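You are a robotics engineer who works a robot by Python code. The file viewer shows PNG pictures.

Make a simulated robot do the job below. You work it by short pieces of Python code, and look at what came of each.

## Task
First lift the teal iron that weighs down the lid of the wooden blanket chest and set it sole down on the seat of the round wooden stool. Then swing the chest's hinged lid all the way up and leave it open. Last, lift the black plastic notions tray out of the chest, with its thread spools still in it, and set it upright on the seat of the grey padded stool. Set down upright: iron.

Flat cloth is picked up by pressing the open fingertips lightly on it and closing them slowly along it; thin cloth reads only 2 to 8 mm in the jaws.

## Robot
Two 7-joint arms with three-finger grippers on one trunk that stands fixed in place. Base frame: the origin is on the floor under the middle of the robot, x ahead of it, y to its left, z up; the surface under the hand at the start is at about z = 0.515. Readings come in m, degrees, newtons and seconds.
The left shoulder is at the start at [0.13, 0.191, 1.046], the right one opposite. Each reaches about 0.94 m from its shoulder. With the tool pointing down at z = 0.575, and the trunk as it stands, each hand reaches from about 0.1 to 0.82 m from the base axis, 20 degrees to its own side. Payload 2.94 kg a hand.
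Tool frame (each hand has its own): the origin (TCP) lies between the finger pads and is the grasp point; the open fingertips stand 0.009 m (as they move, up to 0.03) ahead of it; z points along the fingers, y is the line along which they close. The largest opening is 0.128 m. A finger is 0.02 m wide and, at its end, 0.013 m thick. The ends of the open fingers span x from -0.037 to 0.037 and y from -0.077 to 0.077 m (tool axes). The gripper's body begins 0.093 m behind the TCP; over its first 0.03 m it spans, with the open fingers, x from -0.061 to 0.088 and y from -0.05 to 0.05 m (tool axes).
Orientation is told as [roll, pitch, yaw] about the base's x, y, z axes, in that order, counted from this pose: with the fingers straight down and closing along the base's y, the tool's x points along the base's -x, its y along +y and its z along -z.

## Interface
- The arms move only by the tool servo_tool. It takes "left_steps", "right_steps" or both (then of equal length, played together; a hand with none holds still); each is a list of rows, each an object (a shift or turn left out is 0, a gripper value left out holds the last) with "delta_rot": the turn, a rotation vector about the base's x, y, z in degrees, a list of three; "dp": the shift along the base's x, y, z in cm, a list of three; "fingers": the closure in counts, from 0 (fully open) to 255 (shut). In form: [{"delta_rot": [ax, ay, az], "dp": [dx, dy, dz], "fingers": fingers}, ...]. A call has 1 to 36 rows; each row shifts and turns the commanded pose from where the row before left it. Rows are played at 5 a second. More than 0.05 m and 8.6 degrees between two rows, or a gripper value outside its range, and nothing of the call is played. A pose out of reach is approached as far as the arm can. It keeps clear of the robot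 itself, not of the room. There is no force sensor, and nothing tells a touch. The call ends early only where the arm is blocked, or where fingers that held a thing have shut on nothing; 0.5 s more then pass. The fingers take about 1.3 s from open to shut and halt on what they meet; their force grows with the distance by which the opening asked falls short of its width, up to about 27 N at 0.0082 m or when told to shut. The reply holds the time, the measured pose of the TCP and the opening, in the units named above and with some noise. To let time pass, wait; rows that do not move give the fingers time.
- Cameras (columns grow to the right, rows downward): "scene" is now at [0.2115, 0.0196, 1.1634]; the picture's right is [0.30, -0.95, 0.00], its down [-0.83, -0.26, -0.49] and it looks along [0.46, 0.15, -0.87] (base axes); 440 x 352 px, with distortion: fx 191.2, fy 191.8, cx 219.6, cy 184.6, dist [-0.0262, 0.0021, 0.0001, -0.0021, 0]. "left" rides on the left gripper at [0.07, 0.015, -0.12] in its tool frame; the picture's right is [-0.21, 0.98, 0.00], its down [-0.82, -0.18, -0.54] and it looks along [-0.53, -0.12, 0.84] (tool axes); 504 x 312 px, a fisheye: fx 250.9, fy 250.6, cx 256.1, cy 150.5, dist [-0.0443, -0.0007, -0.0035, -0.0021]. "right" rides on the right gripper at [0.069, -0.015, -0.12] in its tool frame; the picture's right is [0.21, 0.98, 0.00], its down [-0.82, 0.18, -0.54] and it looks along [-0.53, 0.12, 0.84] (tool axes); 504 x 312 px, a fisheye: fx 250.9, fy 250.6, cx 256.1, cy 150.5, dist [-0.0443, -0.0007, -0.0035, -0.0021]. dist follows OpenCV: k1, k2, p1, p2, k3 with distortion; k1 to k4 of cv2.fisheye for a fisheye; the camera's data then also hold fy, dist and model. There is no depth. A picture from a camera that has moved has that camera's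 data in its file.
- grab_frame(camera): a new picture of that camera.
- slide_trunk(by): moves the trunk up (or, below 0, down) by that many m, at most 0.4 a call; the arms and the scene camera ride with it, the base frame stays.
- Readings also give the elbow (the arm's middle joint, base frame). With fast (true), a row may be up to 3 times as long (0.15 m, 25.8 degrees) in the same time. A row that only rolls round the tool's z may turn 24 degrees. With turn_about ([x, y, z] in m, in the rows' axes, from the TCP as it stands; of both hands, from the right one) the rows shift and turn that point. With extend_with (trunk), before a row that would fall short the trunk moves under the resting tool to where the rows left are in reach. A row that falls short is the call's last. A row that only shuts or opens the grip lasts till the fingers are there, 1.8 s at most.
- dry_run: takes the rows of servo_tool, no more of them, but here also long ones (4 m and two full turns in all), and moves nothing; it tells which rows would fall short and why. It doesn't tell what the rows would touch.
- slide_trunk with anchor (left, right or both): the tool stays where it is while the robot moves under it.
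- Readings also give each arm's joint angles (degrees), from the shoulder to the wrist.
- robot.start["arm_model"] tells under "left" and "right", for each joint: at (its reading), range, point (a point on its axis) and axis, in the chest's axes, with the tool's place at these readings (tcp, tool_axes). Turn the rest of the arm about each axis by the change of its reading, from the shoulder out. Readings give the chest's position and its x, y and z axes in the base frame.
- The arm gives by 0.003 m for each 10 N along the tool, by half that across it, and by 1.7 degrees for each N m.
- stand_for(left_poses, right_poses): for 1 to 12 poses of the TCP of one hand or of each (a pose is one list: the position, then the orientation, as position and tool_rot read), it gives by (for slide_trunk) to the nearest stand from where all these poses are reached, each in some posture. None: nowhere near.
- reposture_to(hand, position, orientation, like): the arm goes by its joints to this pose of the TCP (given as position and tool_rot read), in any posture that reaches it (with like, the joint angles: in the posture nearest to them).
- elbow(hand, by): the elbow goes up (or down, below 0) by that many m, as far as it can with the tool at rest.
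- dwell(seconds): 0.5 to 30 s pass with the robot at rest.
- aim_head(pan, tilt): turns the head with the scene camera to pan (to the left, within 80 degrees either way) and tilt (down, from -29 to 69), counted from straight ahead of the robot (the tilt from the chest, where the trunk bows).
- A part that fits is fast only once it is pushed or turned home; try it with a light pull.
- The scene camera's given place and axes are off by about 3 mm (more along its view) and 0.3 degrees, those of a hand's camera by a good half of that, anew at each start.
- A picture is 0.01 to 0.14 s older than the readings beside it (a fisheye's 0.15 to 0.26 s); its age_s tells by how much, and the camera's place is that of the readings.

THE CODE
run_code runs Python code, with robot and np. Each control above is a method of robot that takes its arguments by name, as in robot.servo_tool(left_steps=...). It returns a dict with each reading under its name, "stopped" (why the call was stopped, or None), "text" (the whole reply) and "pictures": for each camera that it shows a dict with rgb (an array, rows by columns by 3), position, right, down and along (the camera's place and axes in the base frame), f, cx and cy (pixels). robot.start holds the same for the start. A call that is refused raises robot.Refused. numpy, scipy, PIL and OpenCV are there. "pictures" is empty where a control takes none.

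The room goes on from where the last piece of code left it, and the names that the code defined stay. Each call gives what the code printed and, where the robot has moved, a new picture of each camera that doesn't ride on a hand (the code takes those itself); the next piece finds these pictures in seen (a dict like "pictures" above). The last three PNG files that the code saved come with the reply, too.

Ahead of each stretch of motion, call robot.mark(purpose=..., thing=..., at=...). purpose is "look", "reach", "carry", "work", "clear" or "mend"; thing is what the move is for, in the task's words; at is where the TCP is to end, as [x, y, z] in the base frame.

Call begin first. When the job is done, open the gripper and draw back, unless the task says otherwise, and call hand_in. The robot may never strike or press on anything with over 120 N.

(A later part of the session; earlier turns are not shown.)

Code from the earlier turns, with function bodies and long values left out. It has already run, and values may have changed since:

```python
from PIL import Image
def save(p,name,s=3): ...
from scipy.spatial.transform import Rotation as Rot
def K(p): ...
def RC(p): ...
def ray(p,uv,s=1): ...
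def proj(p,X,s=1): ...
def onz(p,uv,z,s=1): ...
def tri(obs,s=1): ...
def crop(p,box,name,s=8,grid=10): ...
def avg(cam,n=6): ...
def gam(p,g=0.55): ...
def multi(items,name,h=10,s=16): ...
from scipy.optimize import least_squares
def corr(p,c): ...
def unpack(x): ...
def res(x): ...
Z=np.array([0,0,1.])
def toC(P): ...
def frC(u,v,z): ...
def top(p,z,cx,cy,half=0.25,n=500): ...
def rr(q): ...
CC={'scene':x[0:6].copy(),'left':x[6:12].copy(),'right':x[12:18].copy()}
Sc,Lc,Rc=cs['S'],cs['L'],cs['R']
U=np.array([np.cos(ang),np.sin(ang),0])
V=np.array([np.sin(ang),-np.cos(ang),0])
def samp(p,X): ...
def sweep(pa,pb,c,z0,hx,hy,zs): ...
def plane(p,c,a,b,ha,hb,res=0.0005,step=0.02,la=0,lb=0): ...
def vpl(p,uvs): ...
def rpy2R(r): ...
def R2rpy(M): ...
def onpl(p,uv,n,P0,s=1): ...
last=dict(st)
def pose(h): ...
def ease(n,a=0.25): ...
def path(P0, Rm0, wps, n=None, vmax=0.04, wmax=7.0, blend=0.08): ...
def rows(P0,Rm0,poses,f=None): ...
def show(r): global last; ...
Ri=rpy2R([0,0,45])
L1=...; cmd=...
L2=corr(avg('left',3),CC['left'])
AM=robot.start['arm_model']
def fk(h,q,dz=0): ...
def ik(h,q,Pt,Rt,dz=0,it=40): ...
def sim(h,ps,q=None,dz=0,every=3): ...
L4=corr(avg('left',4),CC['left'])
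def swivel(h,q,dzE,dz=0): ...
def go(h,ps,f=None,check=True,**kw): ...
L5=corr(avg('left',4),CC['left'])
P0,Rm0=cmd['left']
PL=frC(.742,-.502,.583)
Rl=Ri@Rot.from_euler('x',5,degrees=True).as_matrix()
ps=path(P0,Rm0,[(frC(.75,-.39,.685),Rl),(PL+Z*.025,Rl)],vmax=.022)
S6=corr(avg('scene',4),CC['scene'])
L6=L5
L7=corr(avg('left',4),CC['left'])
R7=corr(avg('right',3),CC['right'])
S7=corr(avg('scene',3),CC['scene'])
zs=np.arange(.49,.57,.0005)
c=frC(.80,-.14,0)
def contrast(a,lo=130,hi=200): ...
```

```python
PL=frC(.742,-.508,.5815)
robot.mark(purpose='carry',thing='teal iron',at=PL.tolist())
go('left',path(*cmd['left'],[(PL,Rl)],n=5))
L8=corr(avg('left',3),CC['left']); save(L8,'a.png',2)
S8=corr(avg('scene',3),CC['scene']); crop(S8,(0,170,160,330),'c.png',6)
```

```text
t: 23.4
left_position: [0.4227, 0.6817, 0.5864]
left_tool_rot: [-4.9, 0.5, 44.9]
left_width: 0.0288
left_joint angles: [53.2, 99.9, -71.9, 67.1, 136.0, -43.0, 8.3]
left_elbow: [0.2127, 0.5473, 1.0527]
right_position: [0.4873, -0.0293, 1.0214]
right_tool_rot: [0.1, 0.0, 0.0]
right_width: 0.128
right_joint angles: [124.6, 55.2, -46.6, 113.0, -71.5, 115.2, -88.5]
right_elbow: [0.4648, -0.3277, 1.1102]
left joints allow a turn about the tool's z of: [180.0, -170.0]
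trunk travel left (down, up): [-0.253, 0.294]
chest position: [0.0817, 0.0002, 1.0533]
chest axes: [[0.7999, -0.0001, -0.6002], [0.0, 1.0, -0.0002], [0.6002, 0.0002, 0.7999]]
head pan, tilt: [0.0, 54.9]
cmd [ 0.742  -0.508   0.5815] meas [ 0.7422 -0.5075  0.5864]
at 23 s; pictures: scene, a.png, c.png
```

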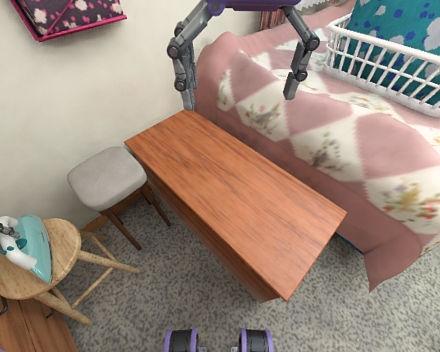

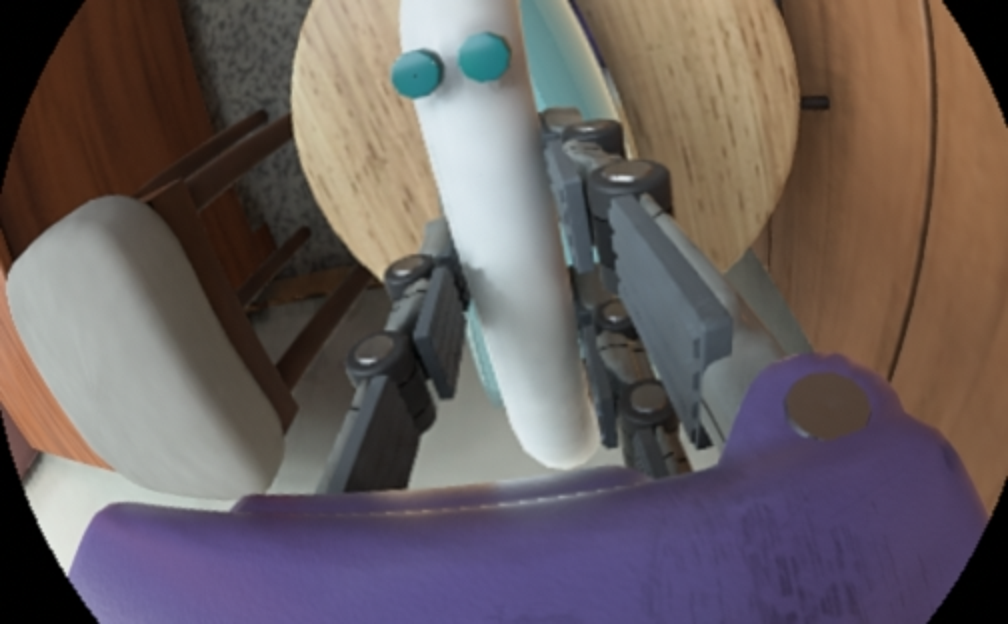

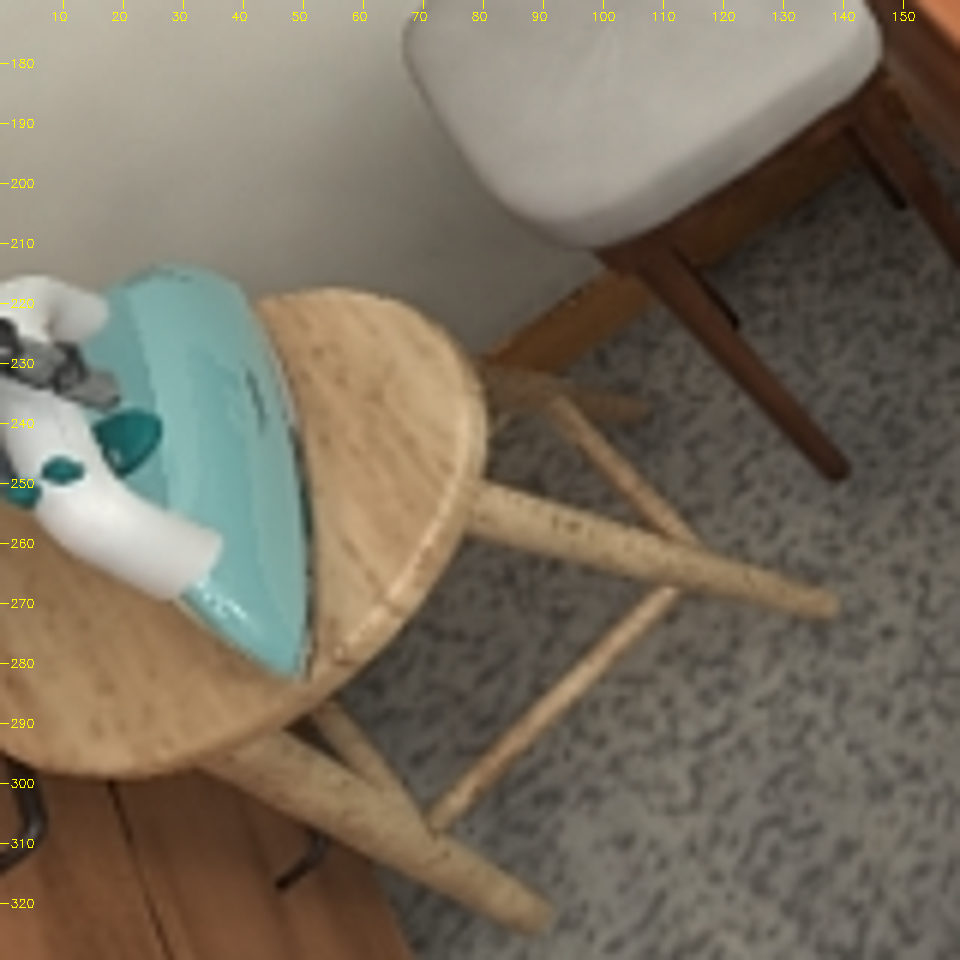

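```python
cmd['right']=pose('right')
HV,HZ=.405,.497
def lidR(a): return Rot.from_rotvec(U*np.radians(a)).as_matrix()
print(lidR(90)@(-V))
def lidpose(P,Rm,a):
    H=frC(0,HV,HZ); Q=lidR(a); return H+Q@(P-H),Q@Rm
def axes(y,z): return np.stack([np.cross(y,z),y,z],1)
opts={'side2':(frC(-.018,.05,.505),axes(-Z,U)),'side1':(frC(-.018,.05,.505),axes(Z,U)),'front2':(frC(.2,-.016,.505),axes(-Z,V)),'front1':(frC(.2,-.016,.505),axes(Z,V))}
P0,Rm0=cmd['right']
for k,(P,Rm) in opts.items():
    print('=====',k,np.degrees(Rot.from_matrix(Rm@Rm0.T).magnitude()))
    pre=P-Rm[:,2]*.05
    ps=path(P0,Rm0,[(pre+Z*.1,Rm),(pre,Rm)],n=20)+[(P,Rm)]+[lidpose(P+Rm[:,2]*.015,Rm,a) for a in range(10,111,10)]
    sim('right',ps,every=4); print(robot.dry_run(right_steps=rows(P0,Rm0,ps))['text'])
print('bed',toC(tri([(Sc,(1046,408)),(Rc,(400,476)),(Lc,(276,582))],3)[0]),toC(tri([(Sc,(891,263)),(Rc,(611,688)),(Lc,(497,705))],3)[0]),toC(tri([(Sc,(1269,610)),(Rc,(195,232)),(Lc,(108,468))],3)[0]))
save(S8,'a.png')
```

```text
[-0.  0.  1.]
===== side2 148.6518799632788
0 [124.  55. -47. 114. -72. 115. -89.] e0.000 tcp [0.28 0.04 1.02] elb [0.05 0.24 1.11] wr [0.28 0.04 1.26]
4 [116.  61. -48. 144. -89. 114. -95.] e0.000 tcp [0.21 0.04 0.94] elb [0.01 0.25 1.07] wr [ 0.17 -0.03  1.16]
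8 [ 134.   -5. -147.  144. -129.  115.  -29.] e0.150 tcp [0.11 0.05 0.82] elb [ 0.28 -0.04  1.03] wr [ 0.04 -0.16  0.82]
12 [ 131.  -23. -147.  144. -116.  115.  -39.] e0.213 tcp [0.01 0.05 0.7 ] elb [ 0.28 -0.14  0.99] wr [-0.01 -0.2   0.81]
16 [ 126.  -23. -147.  144. -129.  115.  -74.] e0.374 tcp [-0.07  0.05  0.56] elb [ 0.27 -0.14  0.96] wr [-0.02 -0.21  0.81]
20 [ 126.  -23. -147.  140. -133.  115.  -79.] e0.370 tcp [-0.02  0.05  0.5 ] elb [ 0.27 -0.14  0.96] wr [-0.01 -0.21  0.79]
24 [ 141.  -23. -147.  144. -118.  115.  -21.] e0.348 tcp [-0.    0.14  0.73] elb [ 0.28 -0.15  1.03] wr [ 0.02 -0.18  0.82]
28 [ 149.  -23. -147.  144. -101.  115.   34.] e0.470 tcp [-0.    0.35  0.85] elb [ 0.28 -0.17  1.08] wr [ 0.05 -0.16  0.83]
31 [ 157.  -23. -147.  144. -101.  104.   59.] e0.606 tcp [-0.    0.53  0.83] elb [ 0.27 -0.18  1.11] wr [ 0.07 -0.15  0.84]
right hand would fall short: row 6, 7, 8, 9, 10, 11, 12, 13, 14, 15, 16, 17, 18, 19, 20, 21, 22, 23, 24, 25, 26, 27, 28, 29, 30, 31, 32 (row 6: joint 4, 6 at its end (1 is at the shoulder); short by 0.04 m and 11.0 degrees; another posture of the arm reaches the last pose; with extend_with the robot looks for a place from which the rows are in reach)
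===== side1 98.32239206710246
0 [124.  56. -46. 114. -72. 115. -89.] e0.000 tcp [0.28 0.04 1.02] elb [0.05 0.24 1.11] wr [0.28 0.04 1.26]
4 [ 98.  78. -33. 141. -79.  89. -85.] e0.000 tcp [0.21 0.04 0.93] elb [-0.12  0.27  1.05] wr [0.14 0.07 1.16]
8 [ -66.   98.   68.  144.  -81.   11. -131.] e0.035 tcp [0.1  0.05 0.81] elb [-0.34  0.15  1.14] wr [-0.06  0.13  0.96]
12 [ -66.  145.   -2.  125.  -96.  -90. -133.] e0.031 tcp [-0.    0.05  0.68] elb [-0.11  0.24  1.05] wr [-0.22  0.09  0.77]
16 [ -66.  137.   -2.  107.  -99.  -90. -136.] e0.266 tcp [-0.07  0.05  0.55] elb [-0.16  0.24  1.07] wr [-0.27  0.19  0.75]
20 [ -66.  147.    3.  117.  -91.  -82. -115.] e0.201 tcp [-0.02  0.05  0.5 ] elb [-0.1   0.24  1.04] wr [-0.19  0.13  0.74]
24 [ -66.  142.   -1.  114.  -99. -107.  -74.] e0.020 tcp [-0.    0.14  0.73] elb [-0.13  0.24  1.05] wr [-0.24  0.15  0.75]
28 [ -39.  141.  -24.   92.  -90. -111.    6.] e0.000 tcp [-0.    0.35  0.85] elb [-0.12  0.23  1.14] wr [-0.24  0.35  0.85]
31 [ -66.  143.   -8.   48.  -71. -106.   67.] e0.043 tcp [-0.    0.53  0.83] elb [-0.13  0.24  1.05] wr [-0.23  0.5   0.87]
right hand would fall short: row 6, 7, 8, 9, 10, 11, 12, 13, 14, 15, 16, 17, 18, 19, 20, 21, 22, 23, 24, 25 (row 6: joint 4, 6 at its end (1 is at the shoulder); short by 0.021 m and 4.0 degrees; another posture of the arm reaches the last pose; with extend_with the robot looks for a place from which the rows are in reach)
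===== front2 98.51971360118775
0 [125.  55. -47. 113. -72. 115. -89.] e0.000 tcp [0.28 0.04 1.02] elb [0.06 0.24 1.11] wr [0.28 0.04 1.26]
4 [129.  49. -66. 124. -81. 115. -84.] e0.000 tcp [0.27 0.02 0.93] elb [0.1  0.22 1.11] wr [ 0.29 -0.06  1.16]
8 [134.  26. -98. 125. -91. 115. -71.] e0.000 tcp [ 0.24 -0.01  0.81] elb [0.21 0.12 1.1 ] wr [ 0.28 -0.18  0.97]
12 [ 128.   -7. -128.  105.  -91.  115.  -67.] e0.000 tcp [ 0.22 -0.05  0.68] elb [ 0.28 -0.05  1.  ] wr [ 0.24 -0.27  0.75]
16 [ 110.  -23. -147.   80.  -93.  115.  -78.] e0.050 tcp [ 0.2  -0.07  0.55] elb [ 0.24 -0.14  0.89] wr [ 0.21 -0.32  0.6 ]
20 [  98.  -11. -147.   70. -112.  115.  -86.] e0.047 tcp [ 0.2  -0.02  0.5 ] elb [ 0.21 -0.07  0.83] wr [ 0.22 -0.24  0.54]
24 [ 146.   33. -129.  137. -112.   93.  -89.] e0.000 tcp [0.2  0.1  0.76] elb [0.18 0.14 1.17] wr [ 0.2  -0.08  0.92]
28 [ 136.   87.  -95.  107.  -89.   84. -172.] e0.036 tcp [0.2  0.34 0.9 ] elb [-0.13  0.25  1.16] wr [0.2  0.27 1.13]
31 [ 102.   80.  -52.   76.  -85.   96. -172.] e0.228 tcp [0.2  0.55 0.88] elb [-0.11  0.27  1.06] wr [0.17 0.43 1.11]
right hand would fall short: row 4, 5, 6, 7, 8, 9, 10, 11, 12, 13, 14, 15, 16, 17, 18, 19, 20, 21, 22, 23, 24, 25, 29, 30, 31, 32 (row 4: the arm would meet the robot's body; short by 0.014 m and 3.0 degrees; no clear posture reaches the last pose from here; with extend_with the robot looks for a place from which the rows are in reach)
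===== front1 148.5486703457502
0 [124.  55. -47. 114. -72. 115. -88.] e0.000 tcp [0.28 0.04 1.02] elb [0.05 0.24 1.11] wr [0.28 0.04 1.26]
4 [118.  60. -51. 140. -94. 104. -56.] e0.000 tcp [0.27 0.02 0.94] elb [0.02 0.25 1.08] wr [ 0.19 -0.03  1.16]
8 [ 170.    7. -129.  144. -120.   76.   49.] e0.037 tcp [ 0.24 -0.01  0.82] elb [ 0.23 -0.06  1.27] wr [ 0.16 -0.17  0.95]
12 [ 142.  -23. -138.  119.  -97.  103.   92.] e0.000 tcp [ 0.22 -0.04  0.7 ] elb [ 0.28 -0.16  1.04] wr [ 0.14 -0.26  0.75]
16 [ 112.  -23. -147.   82.  -91.  115.  104.] e0.041 tcp [ 0.2  -0.07  0.56] elb [ 0.25 -0.14  0.9 ] wr [ 0.21 -0.31  0.61]
20 [  98.  -11. -147.   70. -112.  115.   94.] e0.047 tcp [ 0.2  -0.02  0.5 ] elb [ 0.21 -0.07  0.83] wr [ 0.22 -0.24  0.54]
24 [ 146.   33. -129.  137. -112.   93.   91.] e0.000 tcp [0.2  0.1  0.76] elb [0.18 0.14 1.17] wr [ 0.2  -0.08  0.92]
28 [ 163.   82. -133.  100.  -75.   70.   -5.] e0.000 tcp [0.2  0.34 0.9 ] elb [-0.11  0.22  1.23] wr [0.2  0.3  1.13]
31 [ 126.   57. -117.   14.  -39.  102.  -63.] e0.072 tcp [0.2  0.55 0.88] elb [0.04 0.24 1.09] wr [0.17 0.56 1.1 ]
right hand would fall short: row 6, 7, 8, 9, 10, 11, 12, 13, 14, 15, 16, 17, 18, 19, 20, 21, 22, 23, 24, 25, 26, 27, 32 (row 6: joint 4, 6 at its end (1 is at the shoulder); short by 0.014 m and 5.0 degrees; no clear posture reaches the last pose from here; with extend_with the robot looks for a place from which the rows are in reach)
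bed [0.3448 0.4788 0.6237] [0.6692 0.4919 0.6233] [0.0309 0.4865 0.6204]
at 23 s; pictures: scene, a.png
```

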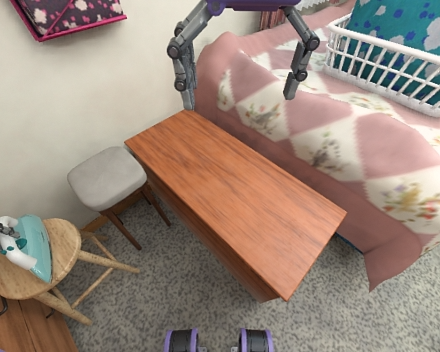

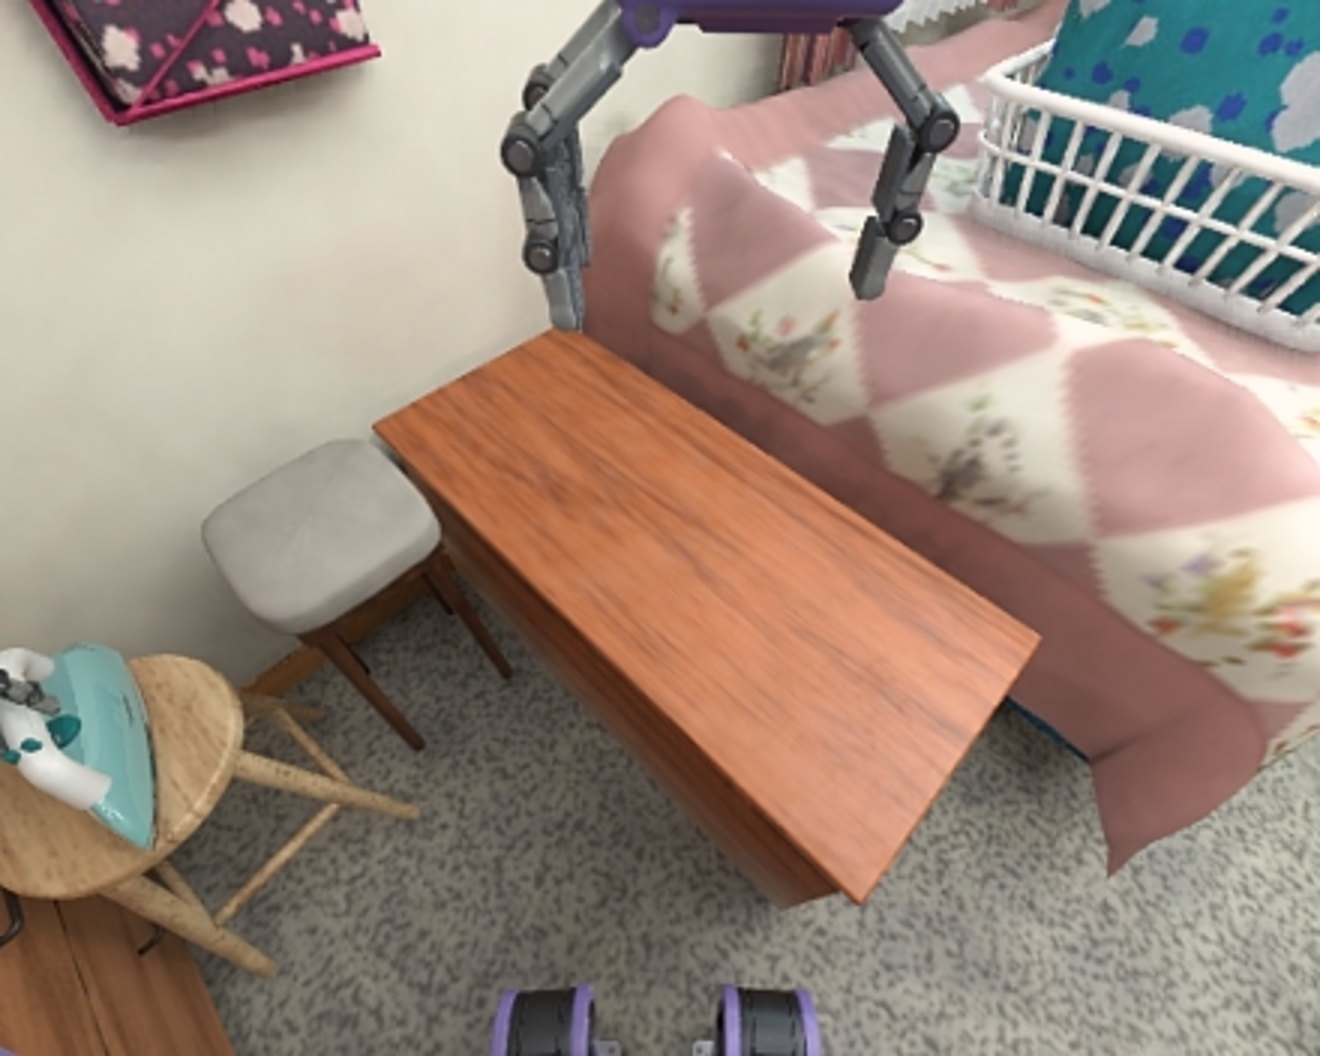

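```python
rng=np.random.default_rng(0); rg=np.array(AM['right']['range'])
def margin(q): return np.min(np.minimum(q-rg[:,0],rg[:,1]-q))
q0=np.array(last['right_joint angles']); found={}
for k in ['side1','side2']:
    P,Rm=opts[k]; pre=P-Rm[:,2]*.05; out=[]
    for t in range(70):
        q,e=ik('right',rng.uniform(rg[:,0],rg[:,1])*.8,pre,Rm,it=60)
        if e>1e-3: continue
        qs=[q];ok=True
        for Pt,Rt in [(P,Rm)]+[lidpose(P+Rm[:,2]*.015,Rm,a) for a in range(10,111,10)]:
            q,e=ik('right',q,Pt,Rt); qs.append(q)
            if e>1e-3: ok=False;break
        if ok: out.append((abs(qs[0]-q0).sum(),min(margin(q) for q in qs),qs))
    out.sort(key=lambda o:o[0]); found[k]=out; print(k,len(out))
    for o in out[:22]: print(round(o[0]),round(o[1]),o[2][0].round(),o[2][-1].round(),toC(fk('right',o[2][0])[2][3]).round(2))
```

```text
side1 17
453 16 [  23.   64.  -77.   76. -134.  -83. -102.] [  60.   85.  -61.   35. -148.  -87.   82.] [-0.33  0.1   0.84]
457 21 [  27.   64.  -85.   76. -130.  -85. -105.] [  63.   85.  -69.   35. -143.  -88.   80.] [-0.31  0.11  0.84]
464 25 [  35.   64.  -98.   76. -122.  -90. -108.] [  70.   86.  -85.   35. -134.  -90.   78.] [-0.29  0.13  0.83]
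691 0 [ -5.  29.   3.  74. 153. -74. -55.] [ 46.  72.   2.  34. 160. -85.  98.] [-0.37 -0.13  0.79]
713 0 [ -3.  19.  17.  75. 138. -80. -46.] [ 46.  72.   2.  34. 160. -85.  98.] [-0.34 -0.17  0.76]
713 0 [ -3.  19.  17.  75. 137. -80. -46.] [ 46.  72.   2.  34. 160. -85.  98.] [-0.34 -0.17  0.76]
719 0 [ -2.  16.  21.  75. 133. -83. -44.] [ 46.  72.   2.  34. 160. -85.  98.] [-0.33 -0.18  0.75]
726 0 [ -1.  13.  26.  75. 128. -85. -41.] [ 46.  72.   2.  34. 160. -85.  98.] [-0.31 -0.19  0.75]
731 2 [  0.  11.  29.  75. 126. -87. -40.] [ 46.  71.   3.  34. 159. -86.  98.] [-0.3  -0.19  0.74]
737 10 [  2.   8.  34.  75. 121. -90. -38.] [ 47.  69.  11.  34. 151. -87. 100.] [-0.29 -0.2   0.73]
756 14 [   9.   -0.   50.   75.  108. -101.  -33.] [ 50.  62.  32.  34. 127. -92. 106.] [-0.23 -0.21  0.71]
768 5 [  16.   -5.   64.   75.   97. -110.  -31.] [ 55.  58.  48.  35. 109. -97. 109.] [-0.19 -0.2   0.69]
769 5 [  16.   -5.   65.   75.   97. -110.  -31.] [ 55.  58.  48.  35. 108. -97. 109.] [-0.19 -0.2   0.69]
772 2 [  19.   -6.   70.   76.   93. -113.  -31.] [ 57.  57.  53.  35. 102. -99. 110.] [-0.17 -0.2   0.69]
772 1 [  19.   -6.   71.   76.   93. -114.  -31.] [ 57.  57.  54.  35. 101. -99. 110.] [-0.17 -0.2   0.69]
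773 1 [  20.   -6.   72.   76.   92. -114.  -31.] [  57.   56.   55.   35.  100. -100.  110.] [-0.17 -0.2   0.69]
773 0 [  20.   -6.   72.   76.   92. -115.  -31.] [  57.   56.   56.   35.  100. -100.  110.] [-0.17 -0.2   0.69]
side2 27
302 27 [  8.  58. -50.  75.  28.  75. -91.] [ 51.  81. -35.  34.  14.  85.  87.] [-0.37  0.04  0.84]
312 27 [ 11.  60. -55.  75.  32.  76. -94.] [ 52.  82. -40.  34.  18.  85.  86.] [-0.36  0.06  0.84]
335 26 [  20.   63.  -71.   76.   43.   81. -100.] [ 57.  84. -55.  35.  28.  86.  83.] [-0.34  0.09  0.84]
336 26 [  20.   63.  -72.   76.   43.   81. -100.] [ 57.  84. -55.  35.  29.  87.  83.] [-0.34  0.09  0.84]
351 29 [ -4.  36.  -8.  74. -14.  71. -64.] [ 50.  80. -32.  34.  11.  85.  88.] [-0.38 -0.09  0.8 ]
353 29 [ -4.  35.  -7.  74. -16.  72. -62.] [ 50.  80. -31.  34.  11.  85.  88.] [-0.38 -0.09  0.8 ]
354 29 [ -5.  35.  -6.  74. -17.  72. -62.] [ 50.  80. -31.  34.  11.  85.  89.] [-0.38 -0.1   0.8 ]
355 29 [ -5.  34.  -5.  74. -18.  72. -61.] [ 50.  80. -31.  34.  10.  85.  89.] [-0.38 -0.1   0.8 ]
356 29 [ -5.  33.  -4.  74. -19.  72. -60.] [ 50.  80. -30.  34.  10.  85.  89.] [-0.38 -0.1   0.8 ]
359 28 [ -5.  31.  -1.  74. -23.  73. -58.] [ 49.  80. -28.  34.   9.  85.  89.] [-0.38 -0.12  0.79]
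360 28 [ -5.  31.  -0.  74. -23.  73. -58.] [ 49.  80. -28.  34.   9.  85.  89.] [-0.38 -0.12  0.79]
363 28 [ -5.  29.   3.  74. -27.  74. -55.] [ 49.  79. -26.  34.   7.  85.  90.] [-0.37 -0.13  0.79]
366 28 [ -4.  25.   7.  74. -32.  76. -52.] [ 48.  78. -23.  34.   4.  84.  91.] [-0.36 -0.14  0.78]
367 28 [ -4.  25.   8.  74. -33.  76. -52.] [ 48.  78. -22.  34.   3.  84.  91.] [-0.36 -0.14  0.78]
367 28 [ -4.  24.   9.  74. -34.  77. -51.] [ 48.  78. -22.  34.   3.  84.  91.] [-0.36 -0.15  0.78]
368 21 [  41.   63. -108.   76.   62.   94. -111.] [ 75.  86. -96.  35.  53.  92.  77.] [-0.27  0.14  0.83]
371 28 [ -4.  21.  14.  75. -40.  79. -48.] [ 47.  77. -16.  34.  -2.  84.  92.] [-0.35 -0.16  0.77]
372 28 [ -3.  19.  16.  75. -41.  80. -47.] [ 47.  76. -14.  34.  -4.  84.  93.] [-0.34 -0.16  0.76]
374 28 [ -2.  17.  20.  75. -46.  82. -44.] [46. 75. -9. 34. -9. 85. 95.] [-0.33 -0.17  0.76]
375 16 [  8.   1.  48.  75. -71.  99. -34.] [ 50.  63.  30.  34. -50.  91. 106.] [-0.24 -0.21  0.71]
375 28 [ -1.  14.  25.  75. -50.  85. -42.] [ 46.  73.  -3.  34. -15.  85.  96.] [-0.32 -0.18  0.75]
376 28 [ -1.  12.  26.  75. -52.  86. -41.] [ 46.  72.  -0.  34. -17.  85.  97.] [-0.31 -0.19  0.75]
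at 23 s; pictures: none, as the robot has not moved
```

```python
P,Rs=opts['side2']; pre=frC(-.085,.06,.505)
P0,Rm0=cmd['right']
cands={}
for name,qg in {'a':[8,58,-50,75,28,75,-91],'b':[-4,36,-8,74,-14,71,-64]}.items():
    qg,e=ik('right',qg,pre,Rs)
    n=30; ps=[fk('right',q0+(qg-q0)*s)[:2] for s in ease(n)]; ps[-1]=(pre,Rs)
    print(name,qg.round())
    for Pt,Rt in ps[::3]: print(toC(Pt).round(2),'z',np.array([Rt[:,2]@U,Rt[:,2]@V,Rt[2,2]]).round(2))
    sim('right',ps); rw=rows(P0,Rm0,ps); print(max(np.linalg.norm(r['dp']) for r in rw),max(np.linalg.norm(r['delta_rot']) for r in rw))
    print(robot.dry_run(right_steps=rw)['text']); cands[name]=ps
```

```text
a [  8.  59. -50.  72.  28.  77. -90.]
[0.28 0.04 1.02] z [-0. -0. -1.]
[0.27 0.03 0.99] z [-0.11 -0.14 -0.98]
[0.25 0.02 0.93] z [-0.31 -0.47 -0.83]
[ 0.22 -0.    0.88] z [-0.39 -0.79 -0.48]
[ 0.2  -0.01  0.84] z [-0.27 -0.96 -0.06]
[0.19 0.   0.79] z [ 0.02 -0.95  0.3 ]
[0.16 0.02 0.72] z [ 0.4  -0.78  0.48]
[0.1  0.05 0.64] z [ 0.75 -0.49  0.44]
[0.   0.06 0.55] z [ 0.96 -0.18  0.22]
[-0.07  0.06  0.51] z [ 1.   -0.02  0.03]
0 [125.  55. -47. 113. -71. 115. -89.] e0.000 tcp [0.28 0.04 1.02] elb [0.06 0.24 1.11] wr [0.28 0.04 1.26]
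3 [119.  56. -47. 111. -67. 113. -89.] e0.000 tcp [0.27 0.03 0.99] elb [0.05 0.24 1.08] wr [0.3  0.07 1.22]
6 [107.  56. -48. 107. -56. 109. -89.] e0.000 tcp [0.25 0.02 0.93] elb [0.03 0.25 1.01] wr [0.32 0.13 1.12]
9 [ 92.  57. -49. 101. -43. 104. -90.] e0.000 tcp [ 0.22 -0.    0.88] elb [-0.02  0.25  0.94] wr [0.31 0.19 0.99]
12 [ 78.  57. -50.  96. -29.  99. -90.] e0.000 tcp [ 0.2  -0.01  0.84] elb [-0.07  0.23  0.89] wr [0.27 0.22 0.85]
15 [ 63.  58. -51.  91. -16.  94. -91.] e0.000 tcp [0.19 0.   0.79] elb [-0.13  0.2   0.84] wr [0.18 0.23 0.72]
18 [ 48.  58. -51.  86.  -3.  90. -91.] e0.000 tcp [0.16 0.02 0.72] elb [-0.2   0.17  0.82] wr [0.06 0.21 0.61]
21 [ 33.  59. -52.  81.   9.  85. -91.] e0.000 tcp [0.1  0.05 0.64] elb [-0.27  0.12  0.81] wr [-0.08  0.17  0.53]
24 [ 19.  59. -52.  76.  21.  81. -91.] e0.000 tcp [0.   0.06 0.55] elb [-0.33  0.08  0.82] wr [-0.23  0.11  0.5 ]
27 [ 10.  59. -52.  73.  28.  78. -91.] e0.000 tcp [-0.07  0.06  0.51] elb [-0.36  0.05  0.84] wr [-0.31  0.07  0.5 ]
29 [  9.  59. -51.  73.  29.  78. -91.] e0.000 tcp [-0.08  0.06  0.5 ] elb [-0.37  0.05  0.84] wr [-0.32  0.06  0.51]
4.454521396359196 9.615759439075577
every row is in reach
b [ -4.  37.  -7.  72. -13.  74. -63.]
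[0.28 0.04 1.02] z [-0. -0. -1.]
[0.28 0.03 0.99] z [-0.06 -0.14 -0.99]
[0.28 0.01 0.94] z [-0.18 -0.47 -0.87]
[ 0.27 -0.    0.88] z [-0.2  -0.78 -0.59]
[ 0.26 -0.    0.83] z [-0.09 -0.97 -0.24]
[0.24 0.01 0.77] z [ 0.15 -0.98  0.09]
[0.2  0.03 0.7 ] z [ 0.47 -0.83  0.3 ]
[0.12 0.05 0.62] z [ 0.77 -0.54  0.32]
[0.01 0.06 0.54] z [ 0.96 -0.21  0.17]
[-0.07  0.06  0.51] z [ 1.   -0.02  0.02]
0 [125.  55. -47. 113. -71. 115. -89.] e0.000 tcp [0.28 0.04 1.02] elb [0.06 0.24 1.11] wr [0.28 0.04 1.26]
3 [120.  55. -47. 111. -68. 112. -88.] e0.000 tcp [0.28 0.03 0.99] elb [0.05 0.24 1.08] wr [0.3  0.07 1.23]
6 [108.  56. -46. 107. -60. 105. -87.] e0.000 tcp [0.28 0.01 0.94] elb [0.03 0.25 1.02] wr [0.32 0.13 1.14]
9 [ 94.  56. -46. 102. -50.  97. -86.] e0.000 tcp [ 0.27 -0.    0.88] elb [-0.01  0.25  0.95] wr [0.32 0.19 1.02]
12 [ 79.  56. -45.  96. -39.  90. -86.] e0.000 tcp [ 0.26 -0.    0.83] elb [-0.06  0.23  0.89] wr [0.28 0.23 0.89]
15 [ 63.  57. -44.  91. -27.  85. -87.] e0.000 tcp [0.24 0.01 0.77] elb [-0.12  0.2   0.84] wr [0.2  0.24 0.75]
18 [ 47.  56. -43.  86. -14.  81. -87.] e0.000 tcp [0.2  0.03 0.7 ] elb [-0.2   0.16  0.81] wr [0.08 0.23 0.63]
21 [ 31.  56. -42.  81.  -1.  78. -87.] e0.000 tcp [0.12 0.05 0.62] elb [-0.27  0.11  0.8 ] wr [-0.06  0.18  0.54]
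24 [ 14.  55. -40.  76.  11.  76. -85.] e0.000 tcp [0.01 0.06 0.54] elb [-0.34  0.05  0.81] wr [-0.22  0.12  0.5 ]
27 [  5.  55. -39.  73.  18.  75. -84.] e0.000 tcp [-0.07  0.06  0.51] elb [-0.38  0.02  0.83] wr [-0.31  0.07  0.5 ]
29 [  4.  55. -39.  72.  19.  75. -84.] e0.000 tcp [-0.08  0.06  0.5 ] elb [-0.38  0.02  0.83] wr [-0.32  0.06  0.5 ]
4.642342888240811 9.698936172688747
every row is in reach
at 23 s; pictures: scene
```

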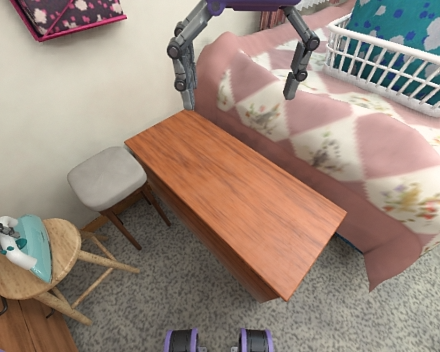

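```python
print('leg',onz(Lc,(85,158),0,3),toC(onz(Lc,(85,158),0,3)))
for X in [frC(-.32,.06,.5),frC(-.37,.05,.84),frC(-.3,-.15,.76),frC(-.4,.06,.5)]:
    print(X,proj(Lc,X,3),proj(Rc,X,3),proj(Sc,X,3),proj(S8,X,3))
print('knee',tri([(Sc,(770,940)),(S8,(770,995))],3))
def boxd(Pc,lo,hi):
    d=np.maximum(np.array(lo)-Pc,Pc-np.array(hi)); return np.linalg.norm(np.maximum(d,0))+min(d.max(),0)
def spheres(h,q):
    P,Rm,pts,_=fk(h,q); z=Rm[:,2]
    return P,Rm,[(P-z*.02,.06),(P-z*.12,.10),(pts[5],.07),(.5*(pts[5]+pts[3]),.08),(pts[3],.08)]
qg,e=ik('right',[-4,30,3,74,-25,74,-56],pre,Rs)
def bez(c,s): return (1-s)**3*q0+3*s*(1-s)**2*c[:7]+3*s*s*(1-s)*c[7:]+s**3*qg
ss=np.linspace(0,1,17)
def cost(c):
    r=[];prev=None
    for s in ss:
        q=bez(c,s); P,Rm,sp=spheres('right',q)
        for j,(X,ra) in enumerate(sp):
            r.append(30*max(0,ra+.045-boxd(toC(X),(0,0,0),(.96,.41,.515))))
            r.append(30*max(0,ra+.05-boxd(toC(X),(-.25,.47,0),(1,2,.72))))
            r.append(30*max(0,ra+.04-boxd(X,(-.4,-.19,0),(.17,.19,1.1))))
        r.append(.1*max(0,q[5]-115));r.append(.1*max(0,q[3]-135))
        if prev: r+=list((P-prev[0])*10)+list(Rot.from_matrix(Rm@prev[1].T).as_rotvec()*3.3)+list(np.radians(q-prev[2])*1.5)
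        prev=(P,Rm,q)
    return np.array(r)
so=least_squares(cost,np.r_[q0+(qg-q0)/3,q0+(qg-q0)*2/3],max_nfev=25); print(so.cost)
def resample(fn,n=None,vmax=.042,wmax=7.4,a=.15):
    s=np.linspace(0,1,201); pp=[fn(t) for t in s]
    d=[max(np.linalg.norm(pp[i+1][0]-pp[i][0])/vmax,np.degrees(Rot.from_matrix(pp[i+1][1]@pp[i][1].T).magnitude())/wmax) for i in range(200)]
    c=np.r_[0,np.cumsum(d)]
    if n is None: n=int(np.ceil(c[-1]/(1-.9*a)))
    return [fn(t) for t in np.interp(ease(n,a)*c[-1],c,s)]
psR=resample(lambda s: fk('right',bez(so.x,s))[:2]); psR[-1]=(pre,Rs); print(len(psR))
q=sim('right',psR); rw=rows(P0,Rm0,psR); print(max(np.linalg.norm(r['dp']) for r in rw),max(np.linalg.norm(r['delta_rot']) for r in rw))
arc=[lidpose(frC(-.003,.06,.505),Rs,a) for a in range(0,111,10)]; sim('right',arc,q)
print(robot.dry_run(right_steps=rw)['text'])
print(robot.dry_run(right_steps=rows(P0,Rm0,psR[1::2]+[psR[-1]]+arc))['text'])
```

```text
leg [ 0.0669 -1.0925  0.    ] [-0.7646  0.4945  0.    ]
[ 0.0736 -0.4709  0.5   ] [[62.3973 74.9521]] [[ 405.3306 -289.51  ]] [[1175.4289 1243.3365]] [[1207.9596 1146.3135]]
[ 0.0312 -0.4992  0.84  ] [[-78.438  150.0949]] [[ 285.3225 -293.9946]] [[4295.1073 4246.977 ]] [[2512.1674 1846.9788]]
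[-0.0608 -0.3083  0.76  ] [[  5.4276 -19.3859]] [[ 554.7594 -425.5689]] [[1351.2557 2110.9854]] [[1614.3056 2021.6553]]
[ 0.0171 -0.5275  0.5   ] [[43.2658 64.6414]] [[ 379.6375 -310.0516]] [[1256.6218 1370.3213]] [[1309.2445 1238.8244]]
knee (array([ 0.1816, -0.1175,  0.4236]), [0.0005, 0.0005])
6.691326746324657
34
0 [124.  55. -47. 113. -71. 115. -88.] e0.000 tcp [0.28 0.04 1.02] elb [0.05 0.24 1.11] wr [0.28 0.04 1.26]
3 [117.  60. -45. 113. -67. 111. -86.] e0.000 tcp [0.27 0.05 0.99] elb [0.02 0.25 1.08] wr [0.28 0.09 1.22]
6 [104.  66. -44. 111. -60. 103. -83.] e0.000 tcp [0.24 0.06 0.93] elb [-0.04  0.26  1.03] wr [0.26 0.17 1.14]
9 [ 90.  72. -43. 109. -51.  96. -83.] e0.000 tcp [0.2  0.07 0.88] elb [-0.1   0.26  0.99] wr [0.23 0.23 1.05]
12 [ 75.  77. -44. 106. -42.  90. -86.] e0.000 tcp [0.17 0.07 0.82] elb [-0.16  0.25  0.97] wr [0.18 0.28 0.94]
15 [ 61.  80. -45. 102. -32.  86. -89.] e0.000 tcp [0.12 0.07 0.77] elb [-0.21  0.23  0.95] wr [0.1  0.3  0.84]
18 [ 47.  81. -47.  97. -20.  83. -94.] e0.000 tcp [0.08 0.08 0.73] elb [-0.26  0.21  0.94] wr [0.   0.3  0.74]
21 [ 34.  81. -48.  92.  -8.  81. -98.] e0.000 tcp [0.03 0.08 0.68] elb [-0.29  0.18  0.93] wr [-0.1   0.27  0.67]
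24 [ 23.  77. -50.  86.   5.  81. -99.] e0.000 tcp [-0.02  0.08  0.63] elb [-0.33  0.15  0.91] wr [-0.2   0.22  0.61]
27 [ 14.  71. -51.  80.  16.  81. -98.] e0.000 tcp [-0.06  0.07  0.58] elb [-0.35  0.11  0.89] wr [-0.28  0.16  0.56]
30 [ 10.  63. -52.  75.  26.  79. -93.] e0.000 tcp [-0.08  0.06  0.53] elb [-0.37  0.07  0.85] wr [-0.32  0.08  0.52]
33 [ 10.  59. -52.  73.  30.  78. -91.] e0.000 tcp [-0.08  0.06  0.5 ] elb [-0.37  0.05  0.84] wr [-0.32  0.06  0.51]
2.251993095478195 7.211241900953292
0 [ 14.  58. -51.  80.  31.  67. -93.] e0.000 tcp [-0.    0.06  0.5 ] elb [-0.35  0.06  0.82] wr [-0.24  0.06  0.51]
3 [  4.  87. -46. 111.  48.  65. -70.] e0.000 tcp [-0.    0.11  0.68] elb [-0.36  0.14  0.99] wr [-0.24  0.11  0.68]
6 [  3. 114. -43. 111.  63.  80. -27.] e0.000 tcp [-0.    0.24  0.8 ] elb [-0.28  0.19  1.13] wr [-0.24  0.24  0.8 ]
9 [ 12. 105. -31.  80.  50.  76.  38.] e0.000 tcp [-0.    0.41  0.84] elb [-0.3   0.19  1.09] wr [-0.24  0.41  0.84]
11 [ 52.  81. -40.  35.  18.  85.  85.] e0.000 tcp [-0.    0.53  0.82] elb [-0.24  0.22  0.95] wr [-0.24  0.53  0.82]
every row is in reach
every row is in reach
at 23 s; pictures: scene
```

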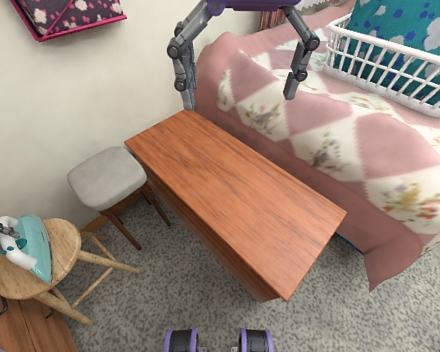

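```python
PK=frC(.60,-.20,.82)
psL=path(*cmd['left'],[(PL+Z*.13+U*.01-V*.005,Rl),(PK,Ri)],n=20,blend=.05); psL+=[psL[-1]]*(len(psR)-20)
rl=rows(*cmd['left'],psL); rr_=rows(*cmd['right'],psR,np.clip(np.linspace(0,1.6,len(psR)),0,1)*125)
d=robot.dry_run(left_steps=rl,right_steps=rr_)['text']; print(d)
if 'every row' in d:
    robot.mark(purpose='clear',thing='teal iron',at=PK.tolist())
    r=robot.servo_tool(left_steps=[{'dp':[0,0,.2],'fingers':195},{'dp':[0,0,.2],'fingers':170},{'fingers':110}]); print(r['left_position'],r['left_width'],r['stopped'])
    cmd['left']=(cmd['left'][0]+Z*.004,cmd['left'][1]); last.update({k:v for k,v in r.items() if k!='pictures'})
    if r['left_width']>.06:
        psL=path(*cmd['left'],[(PL+Z*.13+U*.01-V*.005,Rl),(PK,Ri)],n=20,blend=.05); psL+=[psL[-1]]*(len(psR)-20)
        robot.mark(purpose='reach',thing="chest's hinged lid",at=frC(-.018,.06,.505).tolist())
        r=robot.servo_tool(left_steps=rows(*cmd['left'],psL),right_steps=rr_); show(r)
        for h,ps in (('left',psL),('right',psR)): cmd[h]=pose(h) if r['stopped'] else ps[-1]
L9=corr(avg('left',3),CC['left']); save(L9,'a.png',2)
R9=corr(avg('right',6),CC['right']); save(gam(R9,.7),'b.png',3)
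```

```text
every row is in reach
[0.4229, 0.6808, 0.5875] 0.0728 None
t: 32.3
left_position: [0.54, 0.3624, 0.8222]
left_tool_rot: [-0.1, 0.2, 45.2]
left_width: 0.0728
left_joint angles: [74.4, 99.4, -38.0, 111.0, 96.1, -84.8, 80.9]
left_elbow: [0.2499, 0.5319, 1.0864]
right_position: [0.2395, -0.3042, 0.5036]
right_tool_rot: [-90.4, 0.2, 135.2]
right_width: 0.0671
right_joint angles: [22.0, 63.7, -76.3, 72.4, 44.8, 85.3, -100.2]
right_elbow: [0.0928, -0.5046, 0.8405]
left joints allow a turn about the tool's z of: [250.0, -90.0]
right joints allow a turn about the tool's z of: [280.0, -130.0]
trunk travel left (down, up): [-0.253, 0.294]
chest position: [0.0814, 0.0, 1.0534]
chest axes: [[0.8, 0.0, -0.6], [0.0, 1.0, 0.0], [0.6, 0.0, 0.8]]
head pan, tilt: [0.0, 54.9]
at 32 s; pictures: scene, a.png, b.png
```

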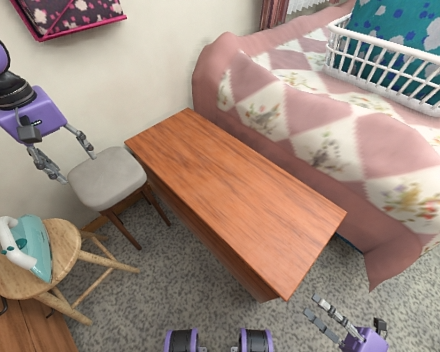

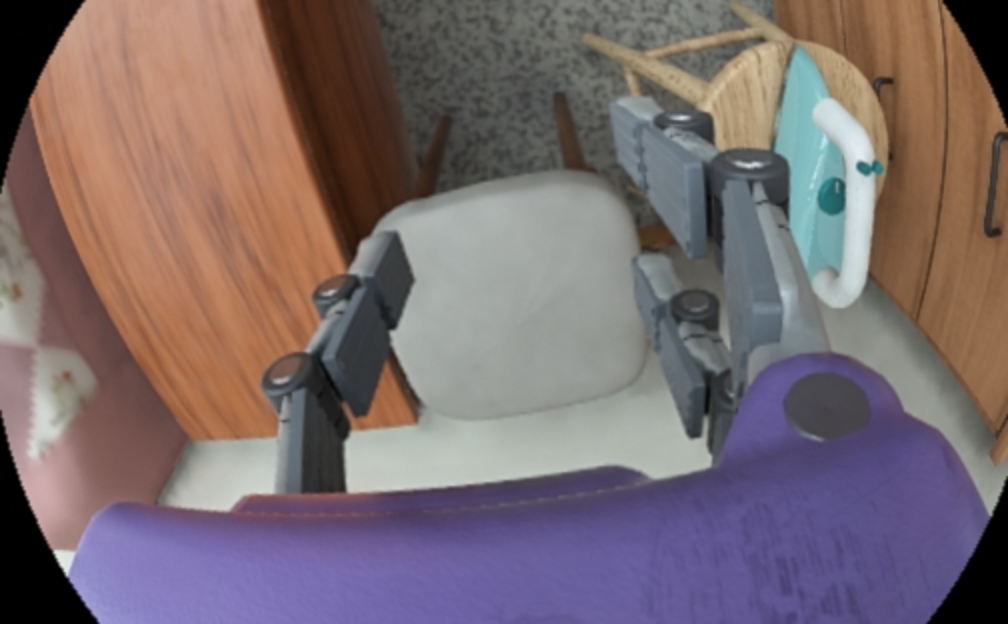

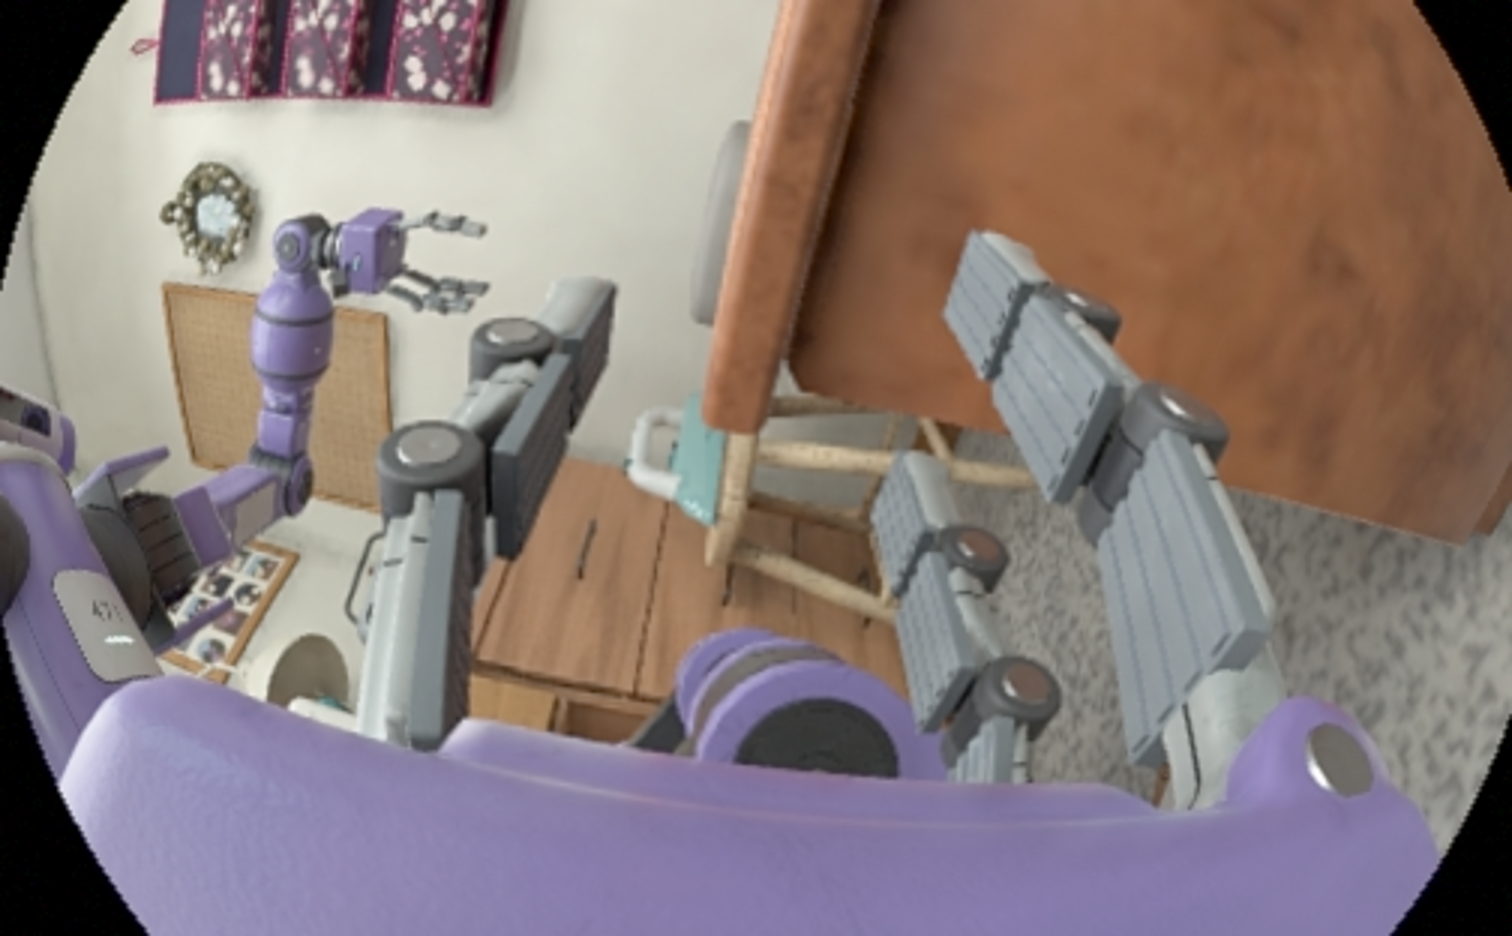

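```python
S9=corr(avg('scene',8),CC['scene'])
print(toC(R9['position']))
Image.fromarray(plane(gam(R9,.6),frC(0,.07,.48),V,Z,.1,.07,la=.07,lb=.48,res=.0002,step=.01)).save('a.png')
crop(gam(R9,.6),(220,80,320,160),'b.png',12,5)
crop(gam(S9,.6),(245,265,345,345),'c.png',12,5)
```

```text
[-0.2049  0.129   0.518 ]
at 32 s; pictures: a.png, b.png, c.png
```

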